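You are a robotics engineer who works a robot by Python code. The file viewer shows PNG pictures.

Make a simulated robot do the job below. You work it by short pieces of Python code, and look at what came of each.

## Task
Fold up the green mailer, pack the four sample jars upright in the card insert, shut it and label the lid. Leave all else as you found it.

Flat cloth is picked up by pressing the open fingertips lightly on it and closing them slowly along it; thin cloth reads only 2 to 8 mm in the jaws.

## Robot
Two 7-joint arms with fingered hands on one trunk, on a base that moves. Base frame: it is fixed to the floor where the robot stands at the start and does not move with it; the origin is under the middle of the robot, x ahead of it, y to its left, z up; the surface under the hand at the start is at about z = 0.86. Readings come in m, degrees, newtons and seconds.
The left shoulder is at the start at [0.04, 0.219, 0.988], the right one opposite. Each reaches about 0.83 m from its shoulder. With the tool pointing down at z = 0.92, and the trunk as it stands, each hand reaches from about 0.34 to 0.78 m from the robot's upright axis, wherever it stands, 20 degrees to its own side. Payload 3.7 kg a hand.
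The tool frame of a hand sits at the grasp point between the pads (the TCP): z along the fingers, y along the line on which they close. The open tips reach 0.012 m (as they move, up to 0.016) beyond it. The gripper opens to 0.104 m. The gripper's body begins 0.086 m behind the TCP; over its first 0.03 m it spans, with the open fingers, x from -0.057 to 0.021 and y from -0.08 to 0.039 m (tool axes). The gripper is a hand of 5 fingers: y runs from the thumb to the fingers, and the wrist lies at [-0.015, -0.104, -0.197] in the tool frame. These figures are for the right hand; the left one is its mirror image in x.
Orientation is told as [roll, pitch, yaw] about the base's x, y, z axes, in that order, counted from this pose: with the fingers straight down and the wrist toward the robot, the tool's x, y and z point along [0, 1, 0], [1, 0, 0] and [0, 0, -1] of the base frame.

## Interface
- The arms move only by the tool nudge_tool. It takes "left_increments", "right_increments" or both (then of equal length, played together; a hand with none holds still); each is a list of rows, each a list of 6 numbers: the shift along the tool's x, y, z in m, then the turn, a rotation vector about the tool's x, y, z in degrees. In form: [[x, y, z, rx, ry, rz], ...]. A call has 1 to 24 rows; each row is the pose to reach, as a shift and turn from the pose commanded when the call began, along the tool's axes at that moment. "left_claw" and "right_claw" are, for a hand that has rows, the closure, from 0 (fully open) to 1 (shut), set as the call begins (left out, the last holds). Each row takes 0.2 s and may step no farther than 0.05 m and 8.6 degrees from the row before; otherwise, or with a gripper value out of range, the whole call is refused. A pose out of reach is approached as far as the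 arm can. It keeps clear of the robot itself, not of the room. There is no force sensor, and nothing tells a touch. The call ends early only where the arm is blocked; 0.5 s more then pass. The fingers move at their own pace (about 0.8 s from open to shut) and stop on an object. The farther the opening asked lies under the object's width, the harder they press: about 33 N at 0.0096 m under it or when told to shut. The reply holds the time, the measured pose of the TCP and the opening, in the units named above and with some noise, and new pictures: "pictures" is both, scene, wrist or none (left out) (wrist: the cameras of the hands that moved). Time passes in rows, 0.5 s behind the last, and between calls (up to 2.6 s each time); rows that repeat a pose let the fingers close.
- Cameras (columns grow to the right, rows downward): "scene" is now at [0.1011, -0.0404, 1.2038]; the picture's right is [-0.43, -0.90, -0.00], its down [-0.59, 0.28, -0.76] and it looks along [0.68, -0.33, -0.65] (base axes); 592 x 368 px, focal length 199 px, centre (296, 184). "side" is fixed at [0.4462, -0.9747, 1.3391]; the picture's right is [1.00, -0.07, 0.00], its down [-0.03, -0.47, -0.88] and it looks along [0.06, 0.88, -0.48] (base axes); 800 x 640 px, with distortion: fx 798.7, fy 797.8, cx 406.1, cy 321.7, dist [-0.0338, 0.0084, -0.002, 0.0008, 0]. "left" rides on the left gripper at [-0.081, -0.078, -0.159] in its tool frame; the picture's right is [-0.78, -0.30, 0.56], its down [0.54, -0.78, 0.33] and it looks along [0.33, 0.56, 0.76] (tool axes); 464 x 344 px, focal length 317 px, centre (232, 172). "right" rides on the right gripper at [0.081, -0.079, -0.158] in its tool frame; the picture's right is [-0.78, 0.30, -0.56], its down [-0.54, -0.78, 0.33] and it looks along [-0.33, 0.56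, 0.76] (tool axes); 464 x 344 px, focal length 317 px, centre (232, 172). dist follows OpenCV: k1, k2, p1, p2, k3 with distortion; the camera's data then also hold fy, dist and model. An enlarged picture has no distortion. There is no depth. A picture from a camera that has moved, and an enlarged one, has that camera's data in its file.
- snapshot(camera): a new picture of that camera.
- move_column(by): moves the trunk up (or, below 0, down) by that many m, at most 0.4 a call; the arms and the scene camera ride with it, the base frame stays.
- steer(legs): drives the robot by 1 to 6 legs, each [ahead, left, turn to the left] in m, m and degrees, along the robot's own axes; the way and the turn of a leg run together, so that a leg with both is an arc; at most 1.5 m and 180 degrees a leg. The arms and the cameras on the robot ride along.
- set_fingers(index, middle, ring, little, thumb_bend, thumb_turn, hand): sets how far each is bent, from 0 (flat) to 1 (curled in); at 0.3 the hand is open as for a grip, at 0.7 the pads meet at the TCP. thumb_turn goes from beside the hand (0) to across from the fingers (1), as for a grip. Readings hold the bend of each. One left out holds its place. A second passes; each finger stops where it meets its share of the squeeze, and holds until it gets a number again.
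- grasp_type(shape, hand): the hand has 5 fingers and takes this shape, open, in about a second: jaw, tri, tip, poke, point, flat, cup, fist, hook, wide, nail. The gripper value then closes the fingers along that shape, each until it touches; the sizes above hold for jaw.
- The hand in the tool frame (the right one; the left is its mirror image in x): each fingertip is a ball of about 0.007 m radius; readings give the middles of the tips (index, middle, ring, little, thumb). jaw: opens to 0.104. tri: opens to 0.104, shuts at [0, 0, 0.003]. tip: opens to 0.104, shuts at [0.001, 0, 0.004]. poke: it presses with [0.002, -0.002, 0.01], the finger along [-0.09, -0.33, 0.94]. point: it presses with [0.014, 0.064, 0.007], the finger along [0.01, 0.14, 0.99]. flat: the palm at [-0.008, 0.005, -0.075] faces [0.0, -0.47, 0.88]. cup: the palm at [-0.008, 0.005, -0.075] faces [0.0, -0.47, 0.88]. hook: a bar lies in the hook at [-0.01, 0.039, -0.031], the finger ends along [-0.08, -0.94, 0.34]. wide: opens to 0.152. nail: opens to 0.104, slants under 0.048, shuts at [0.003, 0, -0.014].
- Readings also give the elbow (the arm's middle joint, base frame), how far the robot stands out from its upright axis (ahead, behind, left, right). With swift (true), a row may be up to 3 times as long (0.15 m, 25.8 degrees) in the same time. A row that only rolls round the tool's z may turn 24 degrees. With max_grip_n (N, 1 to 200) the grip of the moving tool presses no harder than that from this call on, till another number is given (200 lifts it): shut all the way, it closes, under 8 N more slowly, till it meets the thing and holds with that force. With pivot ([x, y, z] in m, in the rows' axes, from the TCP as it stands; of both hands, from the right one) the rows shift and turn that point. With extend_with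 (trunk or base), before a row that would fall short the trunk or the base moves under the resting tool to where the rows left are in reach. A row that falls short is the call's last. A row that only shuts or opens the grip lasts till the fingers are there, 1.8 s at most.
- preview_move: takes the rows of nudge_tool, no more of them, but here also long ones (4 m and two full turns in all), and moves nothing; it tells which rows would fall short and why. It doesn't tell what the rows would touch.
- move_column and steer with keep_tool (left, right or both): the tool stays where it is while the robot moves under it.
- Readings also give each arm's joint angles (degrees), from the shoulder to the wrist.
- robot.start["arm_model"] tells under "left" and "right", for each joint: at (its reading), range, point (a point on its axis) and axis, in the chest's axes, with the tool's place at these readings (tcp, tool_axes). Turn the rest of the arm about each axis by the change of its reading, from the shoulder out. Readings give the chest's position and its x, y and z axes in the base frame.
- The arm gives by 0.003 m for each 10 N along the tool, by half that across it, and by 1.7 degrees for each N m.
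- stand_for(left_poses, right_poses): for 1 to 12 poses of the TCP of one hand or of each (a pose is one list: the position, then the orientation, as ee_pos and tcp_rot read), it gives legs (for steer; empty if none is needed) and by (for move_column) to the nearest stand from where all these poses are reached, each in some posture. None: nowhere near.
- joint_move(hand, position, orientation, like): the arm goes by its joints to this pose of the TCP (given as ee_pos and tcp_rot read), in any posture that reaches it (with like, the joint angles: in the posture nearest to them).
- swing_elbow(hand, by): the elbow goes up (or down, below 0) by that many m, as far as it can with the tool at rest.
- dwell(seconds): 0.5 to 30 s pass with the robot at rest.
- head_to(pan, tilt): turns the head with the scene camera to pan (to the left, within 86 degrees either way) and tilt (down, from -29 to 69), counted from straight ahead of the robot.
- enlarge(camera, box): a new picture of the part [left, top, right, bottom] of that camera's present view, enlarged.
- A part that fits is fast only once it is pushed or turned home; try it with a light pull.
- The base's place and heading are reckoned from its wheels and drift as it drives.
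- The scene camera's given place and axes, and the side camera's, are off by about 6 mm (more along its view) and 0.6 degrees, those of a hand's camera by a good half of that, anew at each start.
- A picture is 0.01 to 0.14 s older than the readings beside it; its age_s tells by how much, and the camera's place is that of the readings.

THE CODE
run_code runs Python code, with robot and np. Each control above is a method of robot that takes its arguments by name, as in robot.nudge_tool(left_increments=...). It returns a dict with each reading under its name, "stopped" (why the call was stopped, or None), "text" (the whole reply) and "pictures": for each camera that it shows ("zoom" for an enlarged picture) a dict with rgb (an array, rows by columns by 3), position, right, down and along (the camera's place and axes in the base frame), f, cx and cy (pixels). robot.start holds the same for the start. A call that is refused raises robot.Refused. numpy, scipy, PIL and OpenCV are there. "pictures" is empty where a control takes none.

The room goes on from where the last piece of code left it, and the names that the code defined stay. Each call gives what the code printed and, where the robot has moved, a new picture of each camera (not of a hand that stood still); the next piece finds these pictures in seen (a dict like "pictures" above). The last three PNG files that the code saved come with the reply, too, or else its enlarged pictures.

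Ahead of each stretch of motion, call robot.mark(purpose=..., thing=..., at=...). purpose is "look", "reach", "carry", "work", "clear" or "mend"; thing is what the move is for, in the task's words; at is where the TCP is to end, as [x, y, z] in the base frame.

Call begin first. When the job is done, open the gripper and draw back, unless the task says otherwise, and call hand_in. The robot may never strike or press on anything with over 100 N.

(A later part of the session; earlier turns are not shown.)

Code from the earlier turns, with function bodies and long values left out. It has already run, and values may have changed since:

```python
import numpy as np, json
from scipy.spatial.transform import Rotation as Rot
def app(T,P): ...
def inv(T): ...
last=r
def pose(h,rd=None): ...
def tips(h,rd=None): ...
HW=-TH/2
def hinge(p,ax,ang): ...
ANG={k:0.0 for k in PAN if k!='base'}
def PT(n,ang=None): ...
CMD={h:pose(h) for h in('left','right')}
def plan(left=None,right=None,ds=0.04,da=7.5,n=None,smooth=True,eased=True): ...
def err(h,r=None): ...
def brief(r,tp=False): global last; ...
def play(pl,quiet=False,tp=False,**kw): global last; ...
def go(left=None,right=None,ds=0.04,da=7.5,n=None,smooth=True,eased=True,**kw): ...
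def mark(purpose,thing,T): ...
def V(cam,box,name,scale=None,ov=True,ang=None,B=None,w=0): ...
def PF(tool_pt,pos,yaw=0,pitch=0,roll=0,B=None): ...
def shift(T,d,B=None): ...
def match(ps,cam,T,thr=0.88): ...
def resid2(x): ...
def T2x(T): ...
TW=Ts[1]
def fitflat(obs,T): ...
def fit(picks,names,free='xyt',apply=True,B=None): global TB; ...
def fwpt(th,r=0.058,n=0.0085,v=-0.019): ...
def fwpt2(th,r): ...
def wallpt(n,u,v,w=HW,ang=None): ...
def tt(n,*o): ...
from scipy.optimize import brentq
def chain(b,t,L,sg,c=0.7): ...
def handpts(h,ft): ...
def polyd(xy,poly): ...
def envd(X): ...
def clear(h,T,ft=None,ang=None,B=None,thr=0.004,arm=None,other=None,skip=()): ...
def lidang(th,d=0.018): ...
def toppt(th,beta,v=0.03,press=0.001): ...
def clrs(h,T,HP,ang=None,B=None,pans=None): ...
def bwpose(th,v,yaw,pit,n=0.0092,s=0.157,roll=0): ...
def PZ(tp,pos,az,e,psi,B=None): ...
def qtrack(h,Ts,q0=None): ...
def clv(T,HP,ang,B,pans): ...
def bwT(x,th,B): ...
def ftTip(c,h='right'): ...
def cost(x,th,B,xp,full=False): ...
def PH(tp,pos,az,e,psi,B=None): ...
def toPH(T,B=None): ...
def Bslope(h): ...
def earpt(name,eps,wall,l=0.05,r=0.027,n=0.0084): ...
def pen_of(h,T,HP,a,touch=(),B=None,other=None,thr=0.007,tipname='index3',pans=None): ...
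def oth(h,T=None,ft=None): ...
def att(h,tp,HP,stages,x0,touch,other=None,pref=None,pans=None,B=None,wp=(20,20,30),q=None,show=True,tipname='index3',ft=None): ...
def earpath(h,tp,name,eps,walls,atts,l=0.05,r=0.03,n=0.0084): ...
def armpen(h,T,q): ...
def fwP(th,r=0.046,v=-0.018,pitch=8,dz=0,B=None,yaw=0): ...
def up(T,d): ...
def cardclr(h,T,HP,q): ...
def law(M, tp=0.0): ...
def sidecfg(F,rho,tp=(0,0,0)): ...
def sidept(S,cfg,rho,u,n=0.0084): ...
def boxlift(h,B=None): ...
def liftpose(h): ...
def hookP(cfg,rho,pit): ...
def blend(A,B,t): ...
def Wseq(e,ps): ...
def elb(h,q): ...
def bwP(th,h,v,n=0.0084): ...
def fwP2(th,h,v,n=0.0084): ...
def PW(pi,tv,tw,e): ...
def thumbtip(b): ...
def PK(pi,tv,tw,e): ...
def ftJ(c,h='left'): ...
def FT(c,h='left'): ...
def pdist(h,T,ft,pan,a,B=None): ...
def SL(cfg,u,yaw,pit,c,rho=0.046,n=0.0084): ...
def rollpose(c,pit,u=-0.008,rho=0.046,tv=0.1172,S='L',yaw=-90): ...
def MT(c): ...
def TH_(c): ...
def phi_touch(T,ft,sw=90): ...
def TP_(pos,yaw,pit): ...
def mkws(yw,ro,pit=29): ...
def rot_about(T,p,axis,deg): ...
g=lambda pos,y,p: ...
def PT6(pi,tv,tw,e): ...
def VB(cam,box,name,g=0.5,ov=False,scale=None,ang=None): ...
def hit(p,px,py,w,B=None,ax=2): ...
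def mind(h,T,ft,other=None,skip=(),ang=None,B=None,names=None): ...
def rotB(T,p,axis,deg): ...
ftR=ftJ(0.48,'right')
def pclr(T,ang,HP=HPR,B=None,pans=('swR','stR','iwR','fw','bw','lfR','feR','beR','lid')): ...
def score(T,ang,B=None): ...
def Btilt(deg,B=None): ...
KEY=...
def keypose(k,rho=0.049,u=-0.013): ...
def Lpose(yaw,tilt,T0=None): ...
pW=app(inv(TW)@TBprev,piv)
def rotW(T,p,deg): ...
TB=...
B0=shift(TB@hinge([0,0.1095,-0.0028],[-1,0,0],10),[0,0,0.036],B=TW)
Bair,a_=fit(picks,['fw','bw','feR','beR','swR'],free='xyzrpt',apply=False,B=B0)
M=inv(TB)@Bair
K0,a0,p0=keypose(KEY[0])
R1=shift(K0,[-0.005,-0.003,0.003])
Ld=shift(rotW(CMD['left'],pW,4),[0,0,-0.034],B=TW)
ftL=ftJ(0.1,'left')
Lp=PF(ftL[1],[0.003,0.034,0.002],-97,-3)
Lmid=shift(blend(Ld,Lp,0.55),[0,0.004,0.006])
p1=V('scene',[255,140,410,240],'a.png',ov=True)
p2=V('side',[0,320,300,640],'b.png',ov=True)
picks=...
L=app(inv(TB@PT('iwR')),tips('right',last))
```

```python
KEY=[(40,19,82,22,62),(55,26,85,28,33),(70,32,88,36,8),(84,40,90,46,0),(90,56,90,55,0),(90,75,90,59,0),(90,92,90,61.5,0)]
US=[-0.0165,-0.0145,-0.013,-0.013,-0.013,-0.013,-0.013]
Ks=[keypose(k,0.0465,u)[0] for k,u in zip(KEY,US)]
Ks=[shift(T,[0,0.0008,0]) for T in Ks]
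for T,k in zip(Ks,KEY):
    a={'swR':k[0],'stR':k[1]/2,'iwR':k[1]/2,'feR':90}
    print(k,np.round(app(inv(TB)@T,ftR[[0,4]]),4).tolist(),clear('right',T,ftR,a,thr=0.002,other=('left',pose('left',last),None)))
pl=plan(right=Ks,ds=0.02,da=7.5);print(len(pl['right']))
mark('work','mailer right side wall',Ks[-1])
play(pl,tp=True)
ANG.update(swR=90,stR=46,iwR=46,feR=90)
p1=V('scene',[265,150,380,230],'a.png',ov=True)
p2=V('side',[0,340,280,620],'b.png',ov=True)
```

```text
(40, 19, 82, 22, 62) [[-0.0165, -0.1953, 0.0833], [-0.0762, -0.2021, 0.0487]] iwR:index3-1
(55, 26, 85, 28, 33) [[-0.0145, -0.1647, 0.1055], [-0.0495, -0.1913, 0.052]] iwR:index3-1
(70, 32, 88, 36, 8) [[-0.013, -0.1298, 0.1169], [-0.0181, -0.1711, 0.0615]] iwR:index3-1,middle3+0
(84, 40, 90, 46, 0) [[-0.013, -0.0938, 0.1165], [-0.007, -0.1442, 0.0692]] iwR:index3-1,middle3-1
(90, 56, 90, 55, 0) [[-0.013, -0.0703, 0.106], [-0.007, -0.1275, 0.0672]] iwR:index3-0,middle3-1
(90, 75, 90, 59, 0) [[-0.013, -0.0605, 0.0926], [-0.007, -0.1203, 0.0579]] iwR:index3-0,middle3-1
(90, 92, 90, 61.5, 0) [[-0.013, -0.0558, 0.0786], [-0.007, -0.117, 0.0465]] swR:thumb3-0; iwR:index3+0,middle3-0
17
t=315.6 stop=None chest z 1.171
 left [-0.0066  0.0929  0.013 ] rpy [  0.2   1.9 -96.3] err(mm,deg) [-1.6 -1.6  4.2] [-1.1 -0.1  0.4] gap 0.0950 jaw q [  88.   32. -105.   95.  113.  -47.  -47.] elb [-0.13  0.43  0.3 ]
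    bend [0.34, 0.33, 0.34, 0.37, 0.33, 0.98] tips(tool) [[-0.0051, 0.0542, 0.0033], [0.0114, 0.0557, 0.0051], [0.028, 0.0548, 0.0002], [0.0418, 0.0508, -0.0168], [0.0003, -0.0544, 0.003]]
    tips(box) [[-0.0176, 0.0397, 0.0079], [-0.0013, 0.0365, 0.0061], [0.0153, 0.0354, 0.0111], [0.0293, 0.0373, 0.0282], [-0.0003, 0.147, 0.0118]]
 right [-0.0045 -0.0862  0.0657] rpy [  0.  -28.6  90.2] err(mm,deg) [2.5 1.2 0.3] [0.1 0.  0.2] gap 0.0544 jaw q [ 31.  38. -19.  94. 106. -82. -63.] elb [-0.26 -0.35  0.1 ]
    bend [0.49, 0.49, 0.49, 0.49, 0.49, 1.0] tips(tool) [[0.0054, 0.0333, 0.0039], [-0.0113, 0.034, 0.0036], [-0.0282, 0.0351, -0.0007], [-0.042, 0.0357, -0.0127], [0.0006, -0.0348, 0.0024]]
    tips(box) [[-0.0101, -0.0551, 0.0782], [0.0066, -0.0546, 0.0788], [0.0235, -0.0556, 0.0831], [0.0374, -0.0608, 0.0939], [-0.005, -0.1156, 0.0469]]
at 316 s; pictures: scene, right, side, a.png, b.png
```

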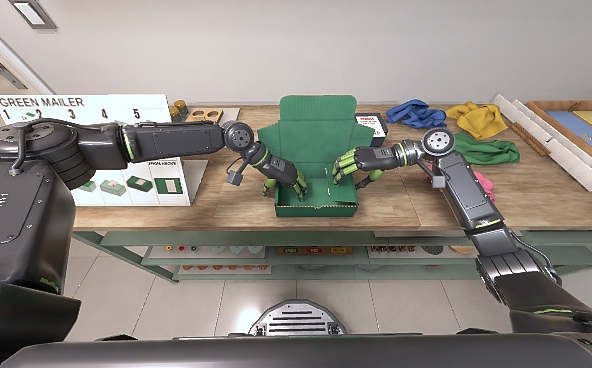

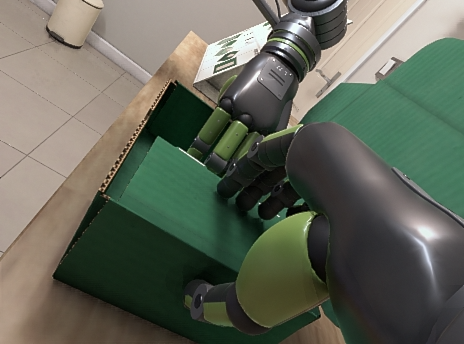

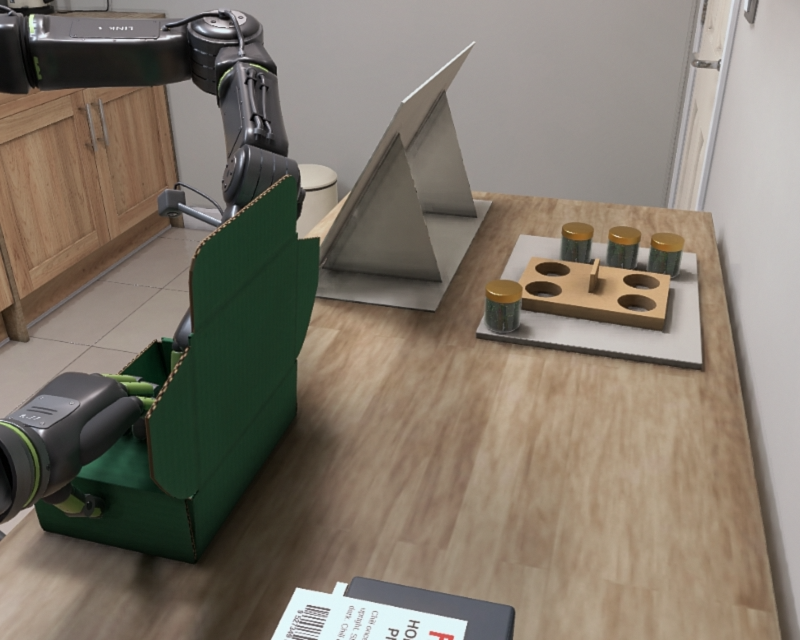

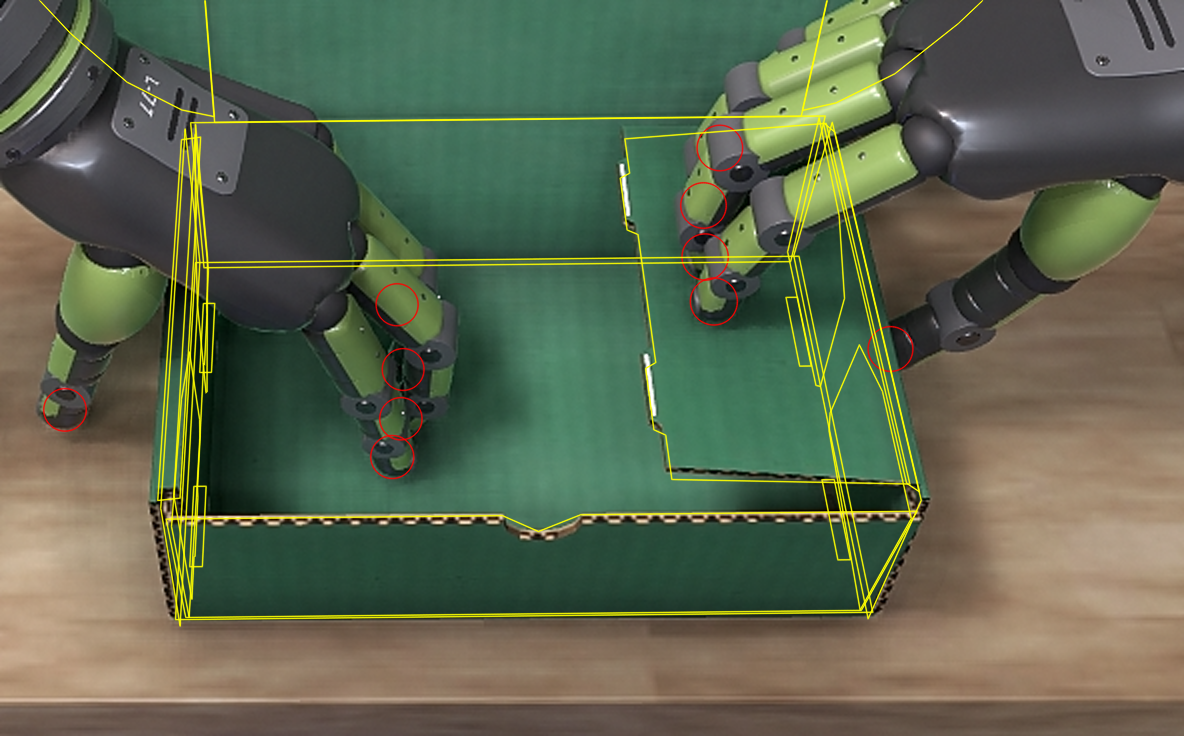

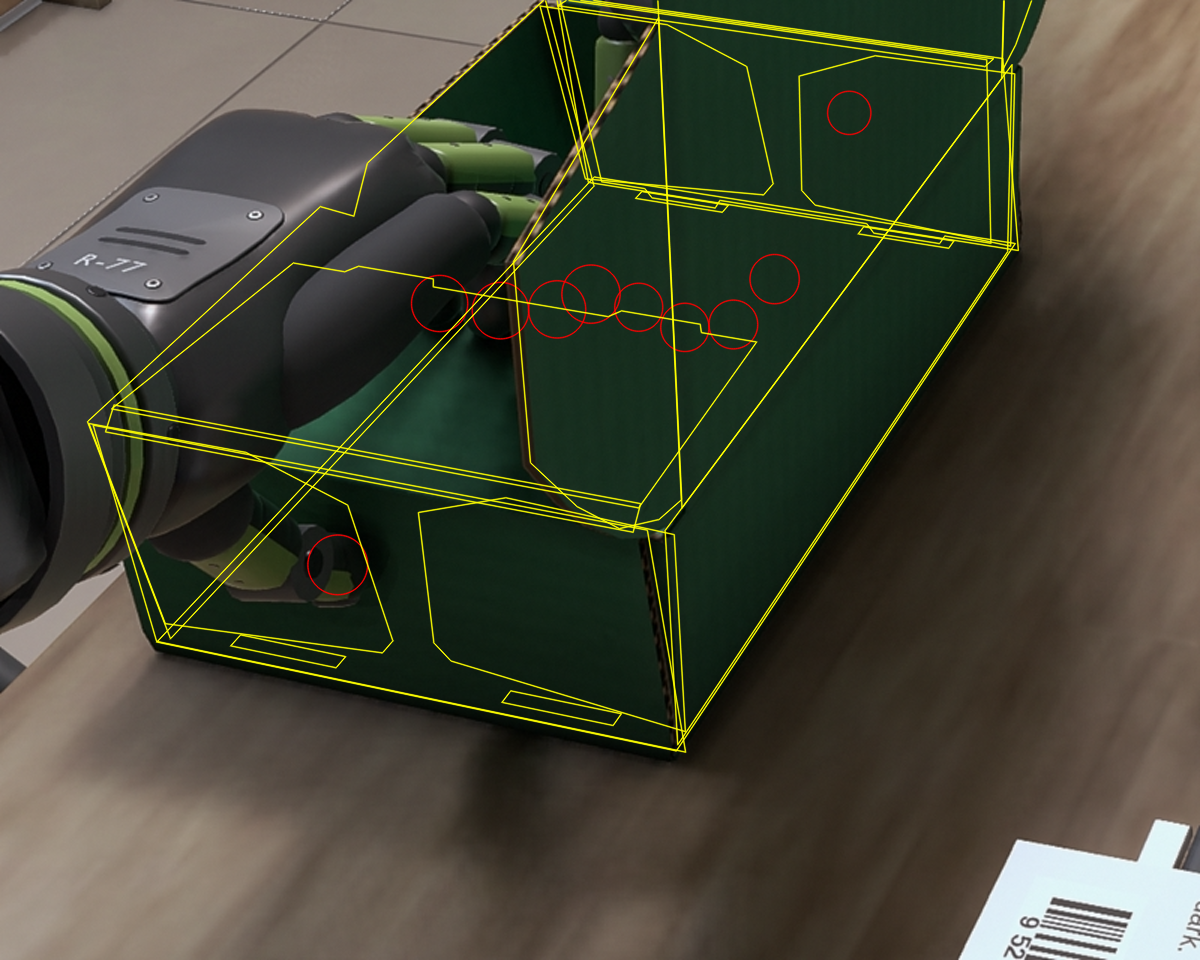

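```python
def rollR(c,pit,tv=0.1175,rho=0.0465):
    D=0.119-0.104*c;pv=tv-D*np.cos(np.radians(pit))
    ph=brentq(lambda f:abs(sidept('R',(90,f/2,f/2),rho,-0.009)[0][1])-pv,108,200)
    p,a=sidept('R',(90,ph/2,ph/2),rho,-0.009);return PF(FT(c,'right'),p,90,pit),ph,p
A=rollR(0.48,31);B_=rollR(0.58,20);C_=rollR(0.69,9)
print([(round(x[1]),np.round(x[2],4)) for x in (A,B_,C_)])
mark('work','mailer right inner wall',C_[0])
go(right=[A[0]],n=3,max_grip_n=9,quiet=True);print(err('right'))
if abs(err('right')[0]).max()<5.5:
    go(right=[B_[0]],n=3,right_claw=0.58,quiet=True);print(err('right'))
    if abs(err('right')[0]).max()<5.5: go(right=[C_[0]],n=3,right_claw=0.69,quiet=True)
brief(last,True)
ANG.update(stR=72,iwR=76)
p1=V('scene',[265,150,380,230],'a.png',ov=False)
p3=VB('left',[60,0,330,200],'b.png',0.6)
```

```text
[(121, array([-0.009 , -0.0583,  0.0535])), (133, array([-0.009 , -0.0624,  0.0443])), (149, array([-0.009 , -0.0708,  0.0333]))]
(array([ 1.9, -0.5,  1.9]), array([0.5, 0. , 0.1]))
(array([ 0. , -0.5,  1.6]), array([ 0.3,  0.1, -0.1]))
t=318.8 stop=None chest z 1.172
 left [-0.0051  0.0927  0.013 ] rpy [  0.1   1.9 -96.3] err(mm,deg) [-0.2 -1.7  4.2] [-1.1  0.   0.4] gap 0.0939 jaw q [  88.   32. -105.   95.  113.  -47.  -47.] elb [-0.13  0.43  0.3 ]
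    bend [0.34, 0.34, 0.34, 0.37, 0.33, 0.98] tips(tool) [[-0.0051, 0.0542, 0.0033], [0.0109, 0.054, 0.0029], [0.028, 0.0548, 0.0002], [0.0418, 0.0508, -0.0168], [0.0003, -0.0544, 0.003]]
    tips(box) [[-0.0161, 0.0396, 0.0079], [-0.0002, 0.038, 0.0083], [0.0167, 0.0352, 0.011], [0.0307, 0.0371, 0.0282], [0.0011, 0.1468, 0.0118]]
 right [-0.0081 -0.0943  0.0325] rpy [ 0.1 -9.  89.9] err(mm,deg) [ 0.9 -0.1 -0.7] [ 0.   0.1 -0.1] gap 0.0378 jaw q [ 37.  40. -30.  99.  91. -84. -53.] elb [-0.24 -0.36  0.12]
    bend [0.56, 0.56, 0.55, 0.59, 0.57, 1.0] tips(tool) [[0.0059, 0.0254, 0.0038], [-0.0111, 0.0257, 0.0028], [-0.0274, 0.0277, 0.001], [-0.0428, 0.0241, -0.012], [-0.0002, -0.0219, 0.002]]
    tips(box) [[-0.014, -0.0686, 0.0327], [0.003, -0.0685, 0.0337], [0.0193, -0.0668, 0.0358], [0.0347, -0.0724, 0.048], [-0.008, -0.1156, 0.0271]]
at 319 s; pictures: scene, right, side, a.png, b.png
```

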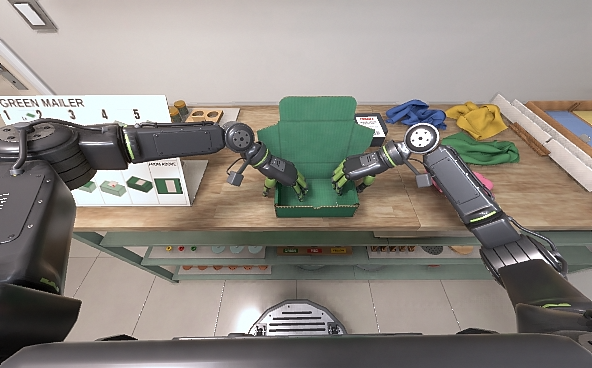

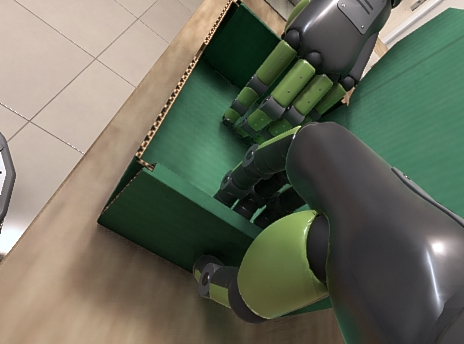

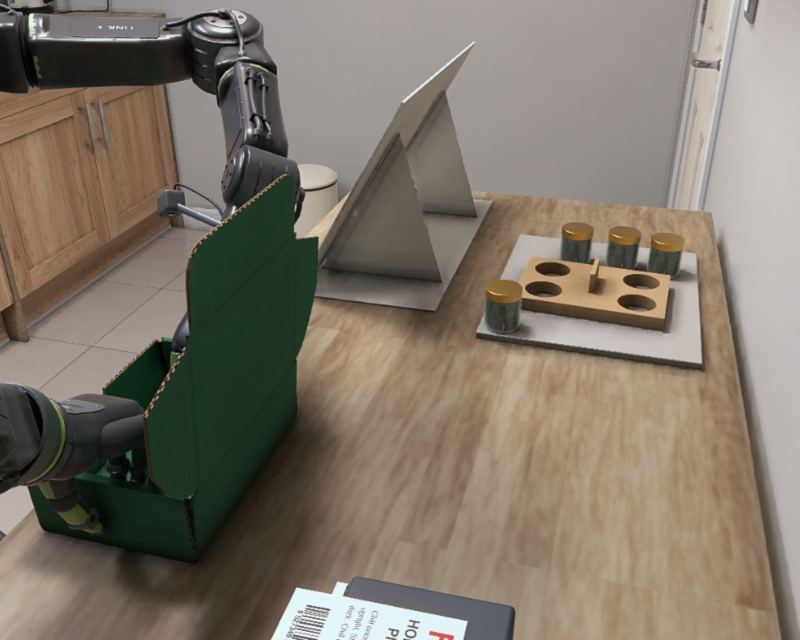

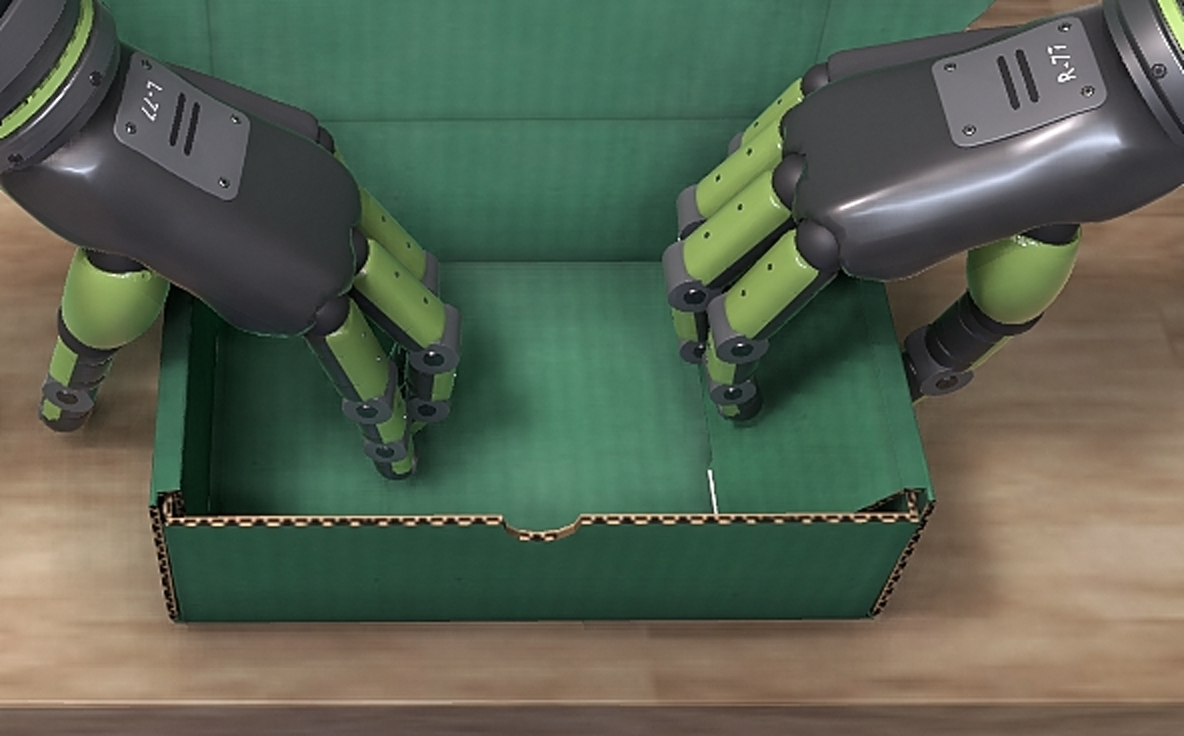

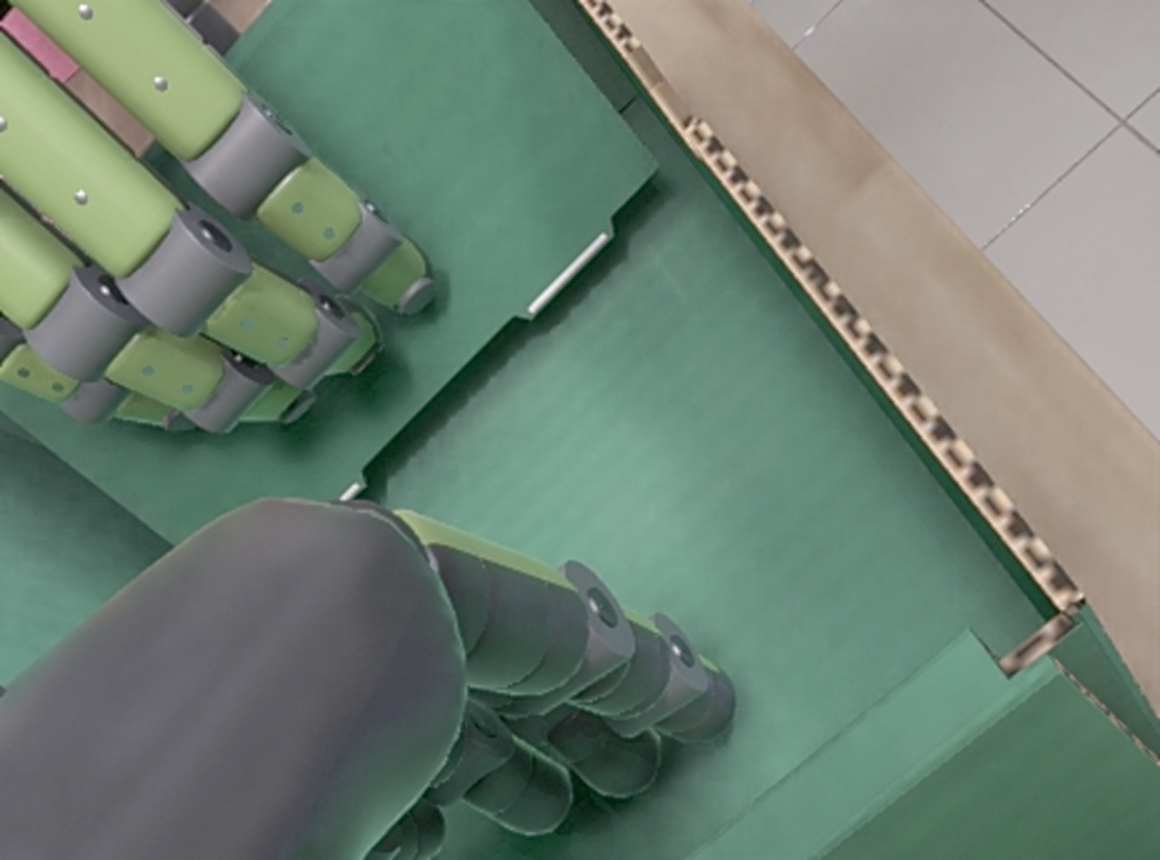

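```python
D_=rollR(0.80,3,rho=0.049);E_=rollR(0.91,0,rho=0.051)
print([(round(x[1]),np.round(x[2],4)) for x in (D_,E_)])
mark('work','mailer right inner wall',E_[0])
go(right=[D_[0]],n=3,right_claw=0.80,quiet=True);print(err('right'))
if abs(err('right')[0]).max()<5.5: go(right=[E_[0]],n=3,right_claw=1.0,quiet=True,max_grip_n=10)
brief(last,True)
p1=VB('scene',[325,180,375,222],'a.png',0.6)
p3=VB('left',[90,0,260,130],'b.png',0.5)
p4=VB('right',[80,110,240,240],'c.png',0.6)
```

```text
[(166, array([-0.009 , -0.0817,  0.0225])), (180, array([-0.009 , -0.0931,  0.0163]))]
(array([-0.3,  0.4,  1.9]), array([ 0.2, -0.1, -0.2]))
t=321.6 stop=None chest z 1.172
 left [-0.0057  0.0943  0.0139] rpy [  0.1   1.9 -96.3] err(mm,deg) [-0.7 -0.2  5.1] [-1.1  0.   0.4] gap 0.0942 jaw q [  88.   32. -105.   95.  113.  -47.  -47.] elb [-0.13  0.43  0.29]
    bend [0.34, 0.33, 0.34, 0.36, 0.33, 0.98] tips(tool) [[-0.0051, 0.0542, 0.0033], [0.0111, 0.055, 0.003], [0.028, 0.0548, 0.0002], [0.0418, 0.0508, -0.0168], [0.0003, -0.0544, 0.003]]
    tips(box) [[-0.0167, 0.0411, 0.0088], [-0.0006, 0.0385, 0.0091], [0.0162, 0.0367, 0.0119], [0.0302, 0.0386, 0.0291], [0.0006, 0.1484, 0.0127]]
 right [-0.0083 -0.102   0.0263] rpy [-0.1 -0.7 90.3] err(mm,deg) [0.7 2.8 6.5] [ 0.7 -0.1  0.3] gap 0.0236 jaw q [ 40.  40. -34. 100.  85. -88. -50.] elb [-0.23 -0.36  0.13]
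    bend [0.61, 0.62, 0.61, 0.65, 0.62, 1.0] tips(tool) [[0.006, 0.0182, 0.0043], [-0.0111, 0.0184, 0.0031], [-0.0262, 0.019, -0.001], [-0.0429, 0.0161, -0.0121], [0.0011, -0.0144, 0.001]]
    tips(box) [[-0.0144, -0.0838, 0.0222], [0.0027, -0.0835, 0.0234], [0.0178, -0.0829, 0.0276], [0.0345, -0.0858, 0.0387], [-0.0094, -0.1164, 0.0251]]
at 322 s; pictures: scene, right, side, a.png, b.png, c.png
```

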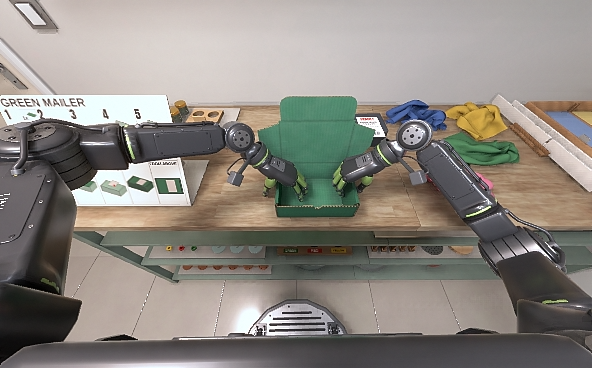

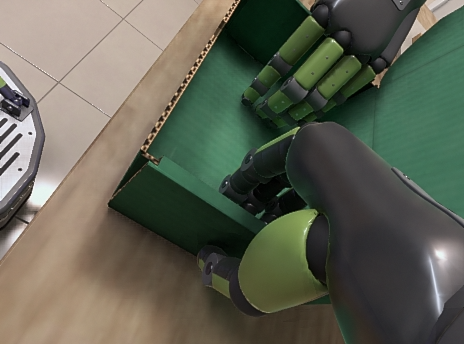

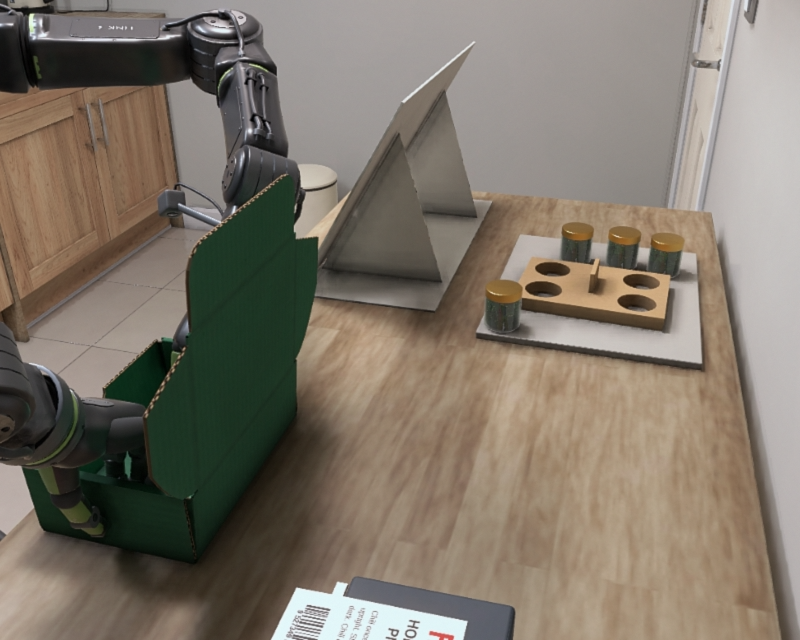

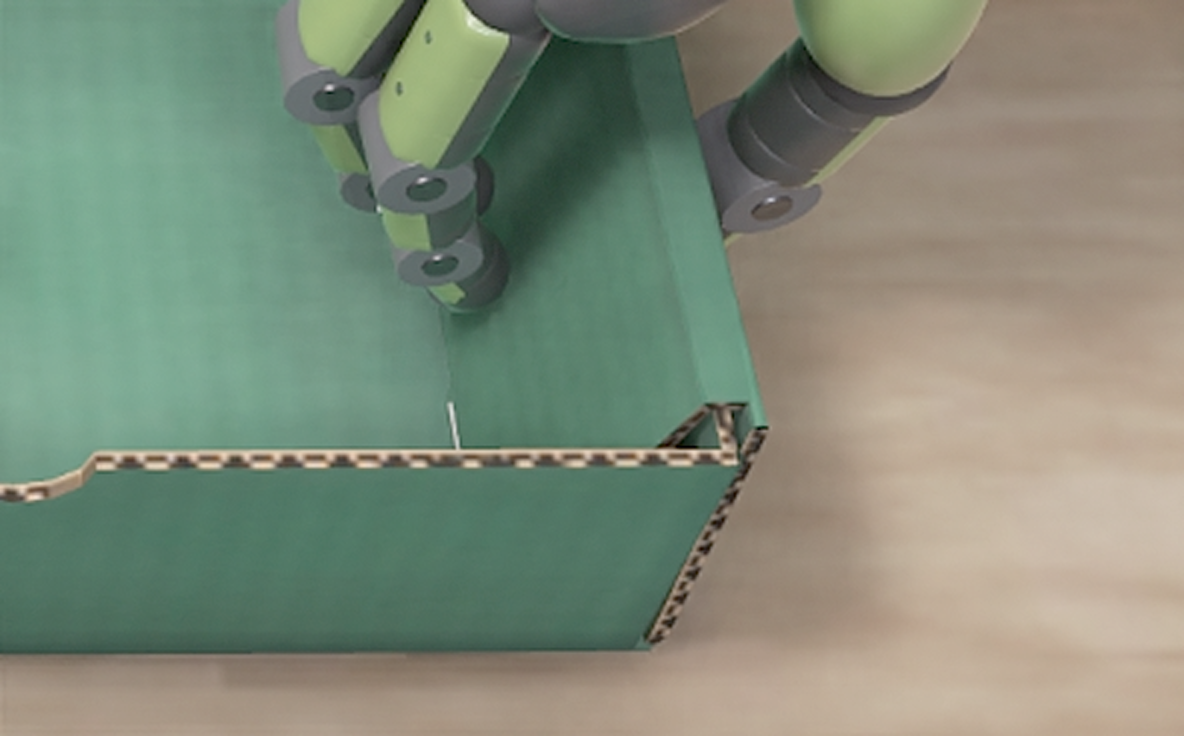

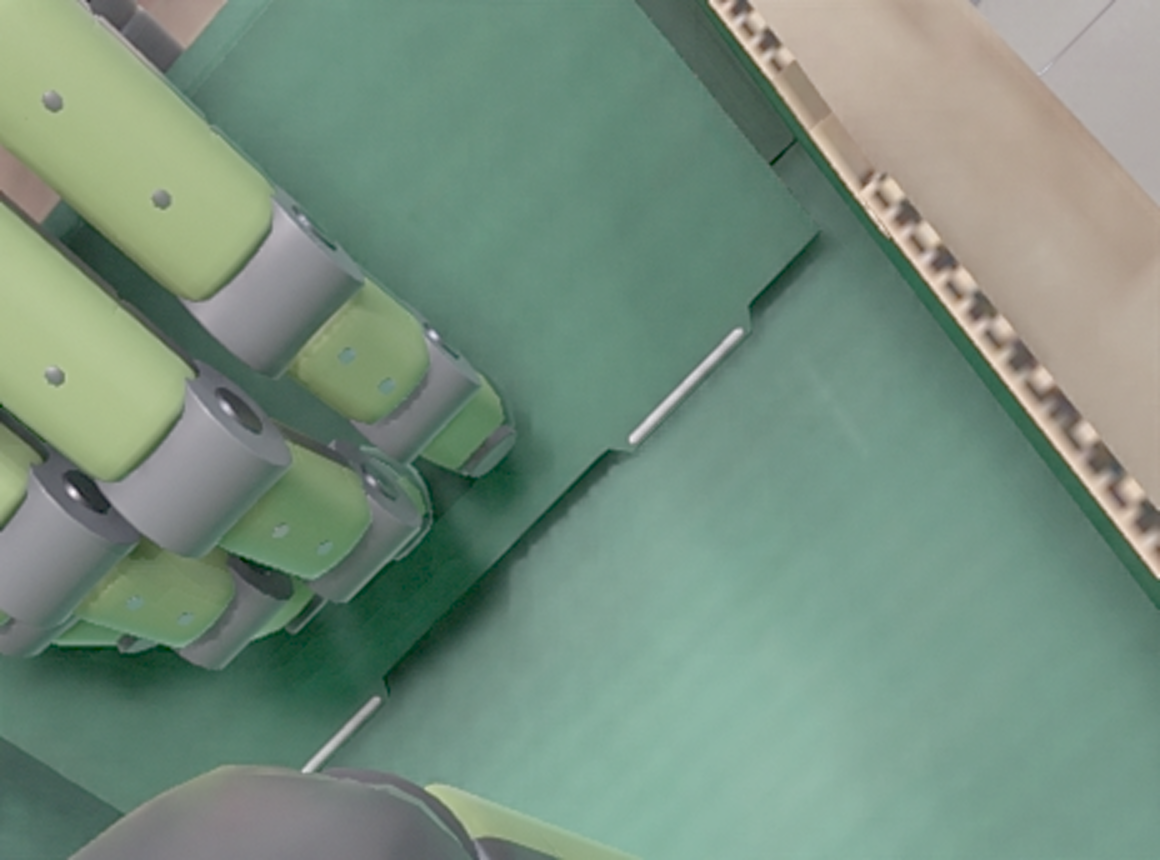

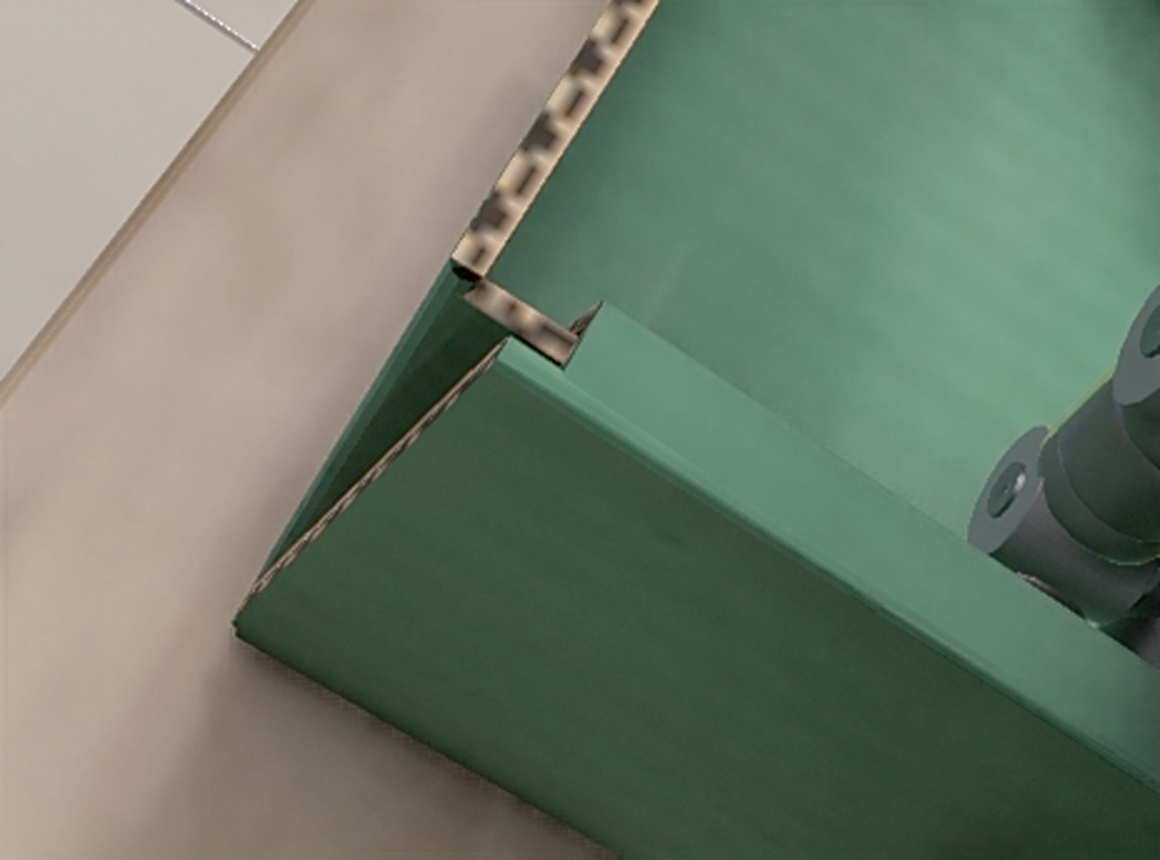

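```python
F_=shift(E_[0],[0,0,0.0055])
mark('work','mailer right inner wall tabs',F_)
go(right=[F_],n=4,right_claw=1.0,max_grip_n=18,tp=True)
p1=VB('scene',[325,180,375,222],'a.png',0.6)
p3=VB('left',[110,0,260,110],'b.png',0.5)
p4=VB('right',[80,110,240,240],'c.png',0.6)
```

```text
t=322.5 stop=None chest z 1.172
 left [-0.0045  0.0927  0.0142] rpy [  0.2   2.  -96.4] err(mm,deg) [ 0.4 -1.7  5.4] [-1.  -0.1  0.3] gap 0.0947 jaw q [  88.   32. -105.   95.  113.  -47.  -47.] elb [-0.13  0.43  0.3 ]
    bend [0.34, 0.34, 0.34, 0.36, 0.33, 0.98] tips(tool) [[-0.0051, 0.0542, 0.0033], [0.011, 0.0539, 0.004], [0.028, 0.0548, 0.0002], [0.0418, 0.0508, -0.0168], [0.0003, -0.0544, 0.003]]
    tips(box) [[-0.0156, 0.0396, 0.009], [0.0004, 0.0381, 0.0084], [0.0172, 0.0352, 0.0122], [0.0312, 0.0371, 0.0294], [0.0019, 0.1468, 0.0131]]
 right [-0.0083 -0.1021  0.0269] rpy [ 0.1 -0.7 90.3] err(mm,deg) [0.7 2.7 1.6] [0.7 0.1 0.3] gap 0.0219 jaw q [ 40.  40. -34. 100.  85. -88. -50.] elb [-0.23 -0.36  0.13]
    bend [0.62, 0.62, 0.62, 0.65, 0.63, 1.0] tips(tool) [[0.0055, 0.0187, 0.0042], [-0.0111, 0.0184, 0.0031], [-0.0271, 0.0188, -0.001], [-0.0429, 0.0161, -0.0121], [0.0001, -0.0126, 0.0021]]
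    tips(box) [[-0.0139, -0.0834, 0.0229], [0.0027, -0.0836, 0.024], [0.0187, -0.0832, 0.0281], [0.0345, -0.0859, 0.0391], [-0.0083, -0.1147, 0.0246]]
at 323 s; pictures: scene, side, a.png, b.png, c.png
```

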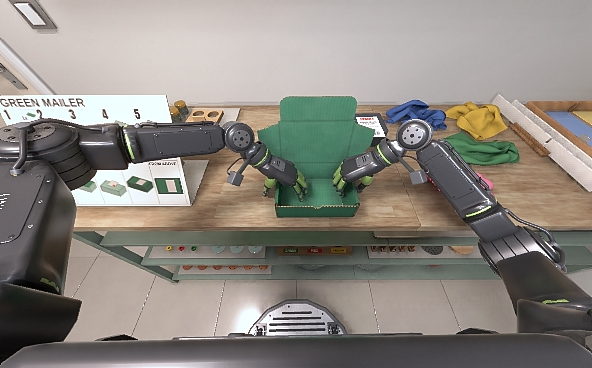

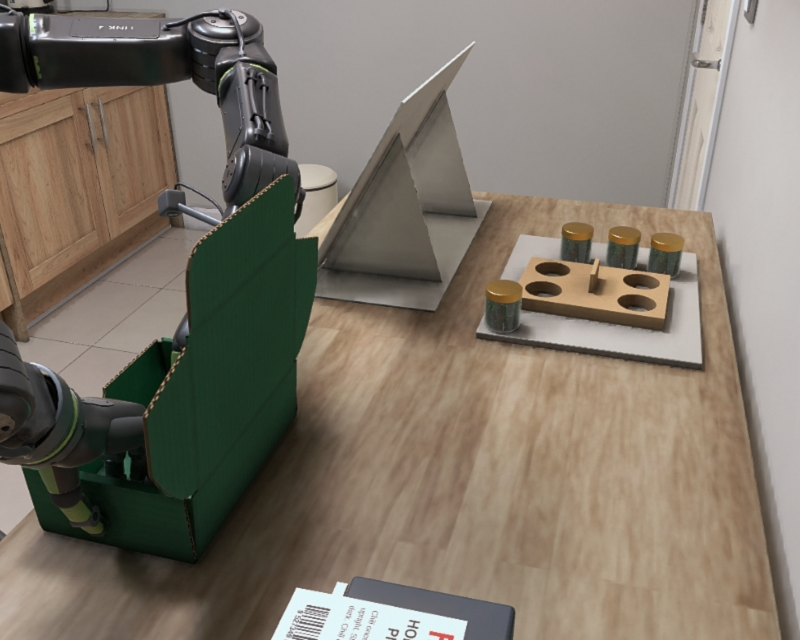

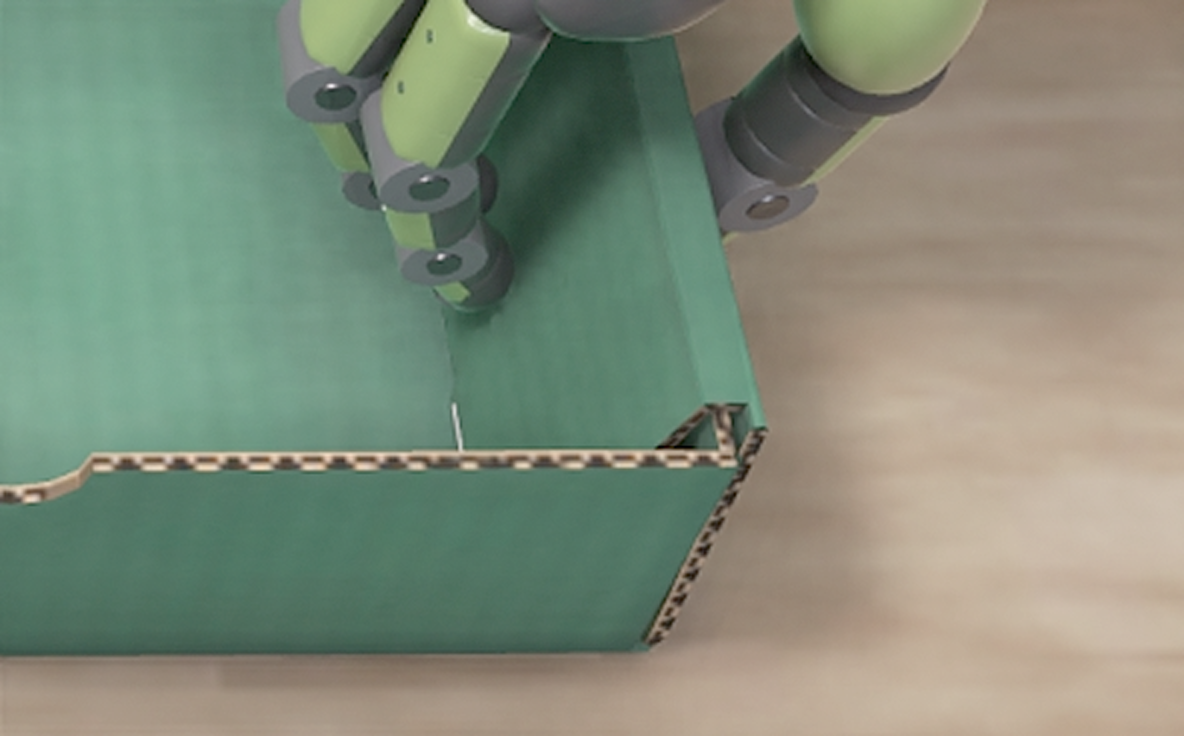

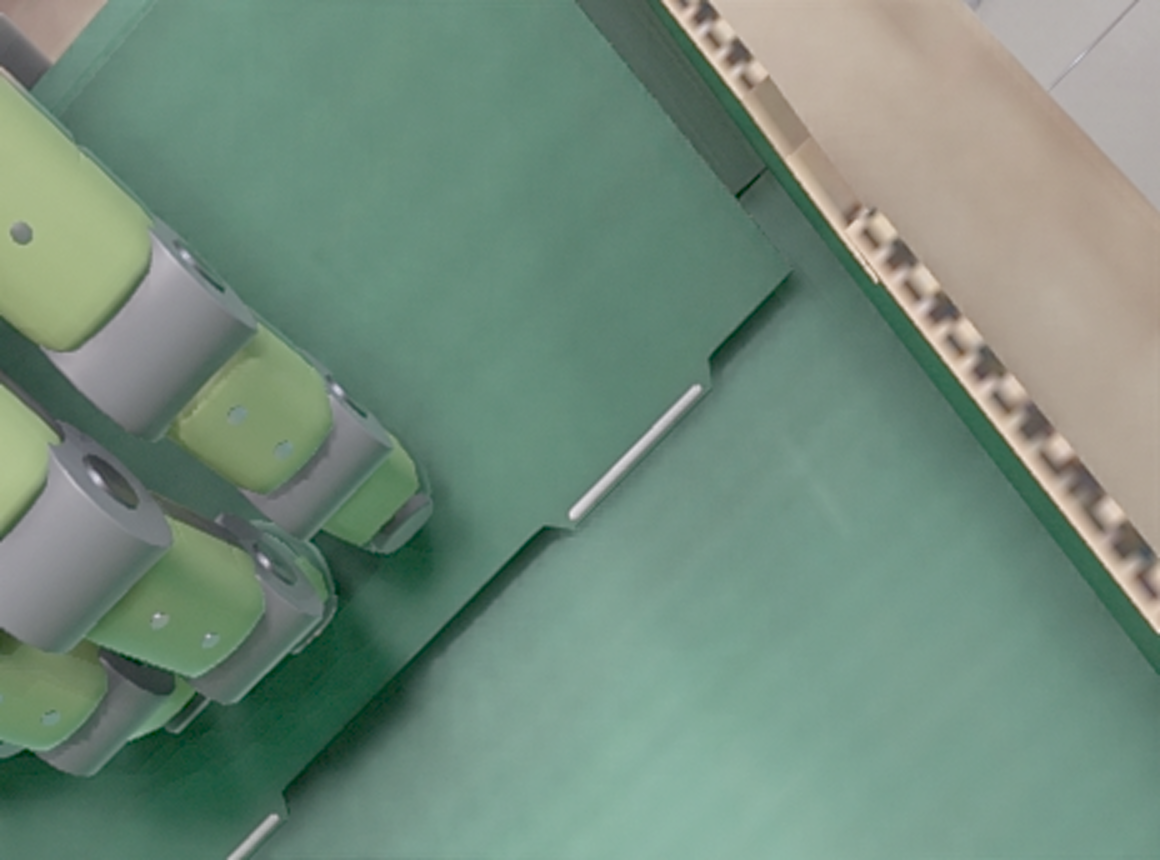

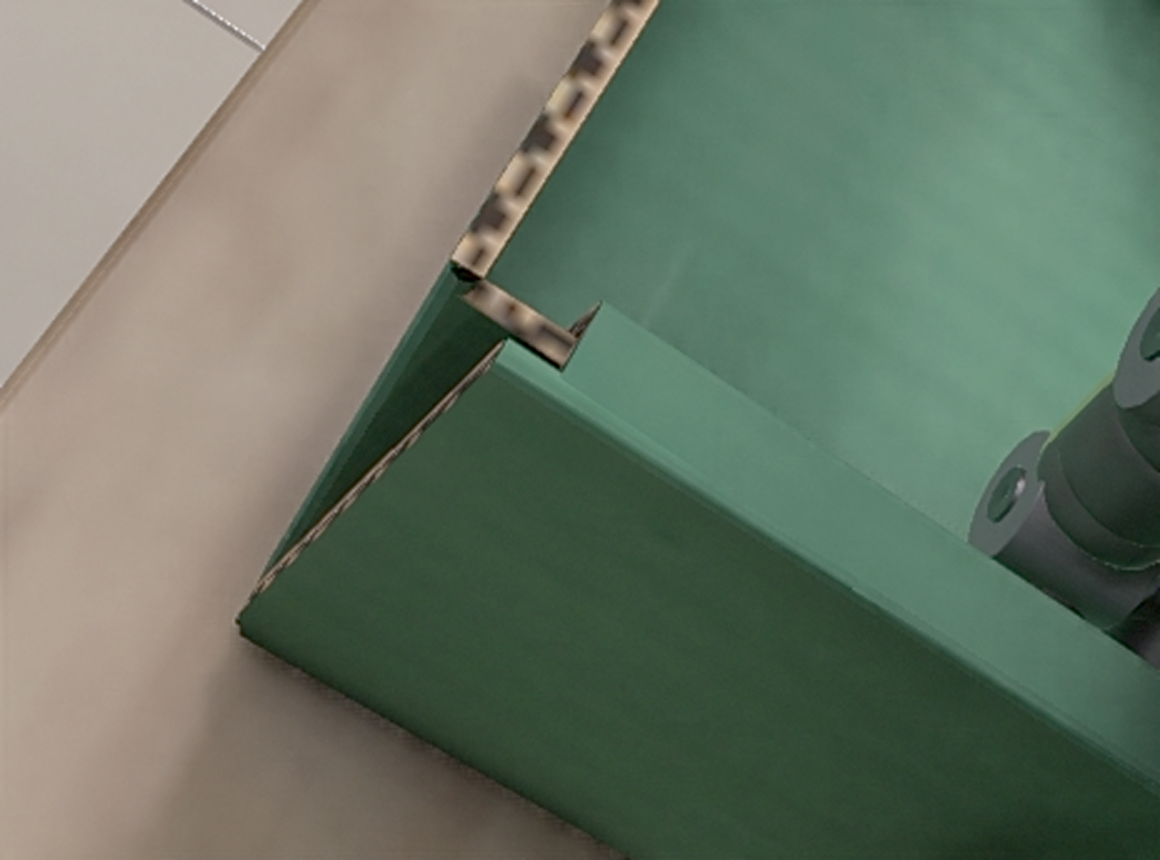

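```python
G_=rot_about(shift(F_,[0,0.001,0.002]),[-0.008,-0.1147,0.0246],[1,0,0],6)
print(np.round(app(inv(TB)@G_,last['right_fingertips']),4))
mark('work','mailer right inner wall tabs',G_)
go(right=[G_],n=4,right_claw=1.0,max_grip_n=30,tp=True)
p1=VB('scene',[325,180,375,222],'a.png',0.6)
p3=VB('left',[110,0,260,110],'b.png',0.5)
```

```text
[[-0.0145 -0.0851  0.0262]
 [ 0.0021 -0.0855  0.0273]
 [ 0.0181 -0.0856  0.0314]
 [ 0.0339 -0.0894  0.0421]
 [-0.0091 -0.1165  0.025 ]]
t=324.5 stop=None chest z 1.172
 left [-0.0059  0.0925  0.0141] rpy [  0.2   2.  -96.4] err(mm,deg) [-0.9 -2.   5.3] [-1.  -0.1  0.3] gap 0.0936 jaw q [  88.   32. -105.   95.  113.  -47.  -47.] elb [-0.13  0.43  0.3 ]
    bend [0.34, 0.35, 0.34, 0.36, 0.33, 0.98] tips(tool) [[-0.0051, 0.0542, 0.0033], [0.0106, 0.0534, 0.0043], [0.028, 0.0548, 0.0002], [0.0426, 0.0509, -0.0157], [0.0003, -0.0544, 0.003]]
    tips(box) [[-0.017, 0.0393, 0.0089], [-0.0013, 0.0384, 0.008], [0.0158, 0.0349, 0.0121], [0.0306, 0.0366, 0.0282], [0.0005, 0.1466, 0.013]]
 right [-0.0104 -0.1045  0.0274] rpy [ 0.3 -5.8 90.4] err(mm,deg) [-1.4 -0.3 -1. ] [-0.2  0.3  0.4] gap 0.0101 jaw q [ 38.  40. -31.  99.  89. -86. -53.] elb [-0.24 -0.36  0.12]
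    bend [0.68, 0.67, 0.67, 0.68, 0.67, 1.0] tips(tool) [[0.0031, 0.0114, 0.0025], [-0.0127, 0.0113, 0.004], [-0.0269, 0.0119, -0.0006], [-0.0433, 0.0128, -0.0105], [-0.0003, -0.0065, 0.0016]]
    tips(box) [[-0.0136, -0.0929, 0.0261], [0.0022, -0.0928, 0.0245], [0.0164, -0.0925, 0.0291], [0.0328, -0.0925, 0.0389], [-0.0101, -0.1108, 0.0251]]
at 325 s; pictures: scene, right, side, a.png, b.png
```

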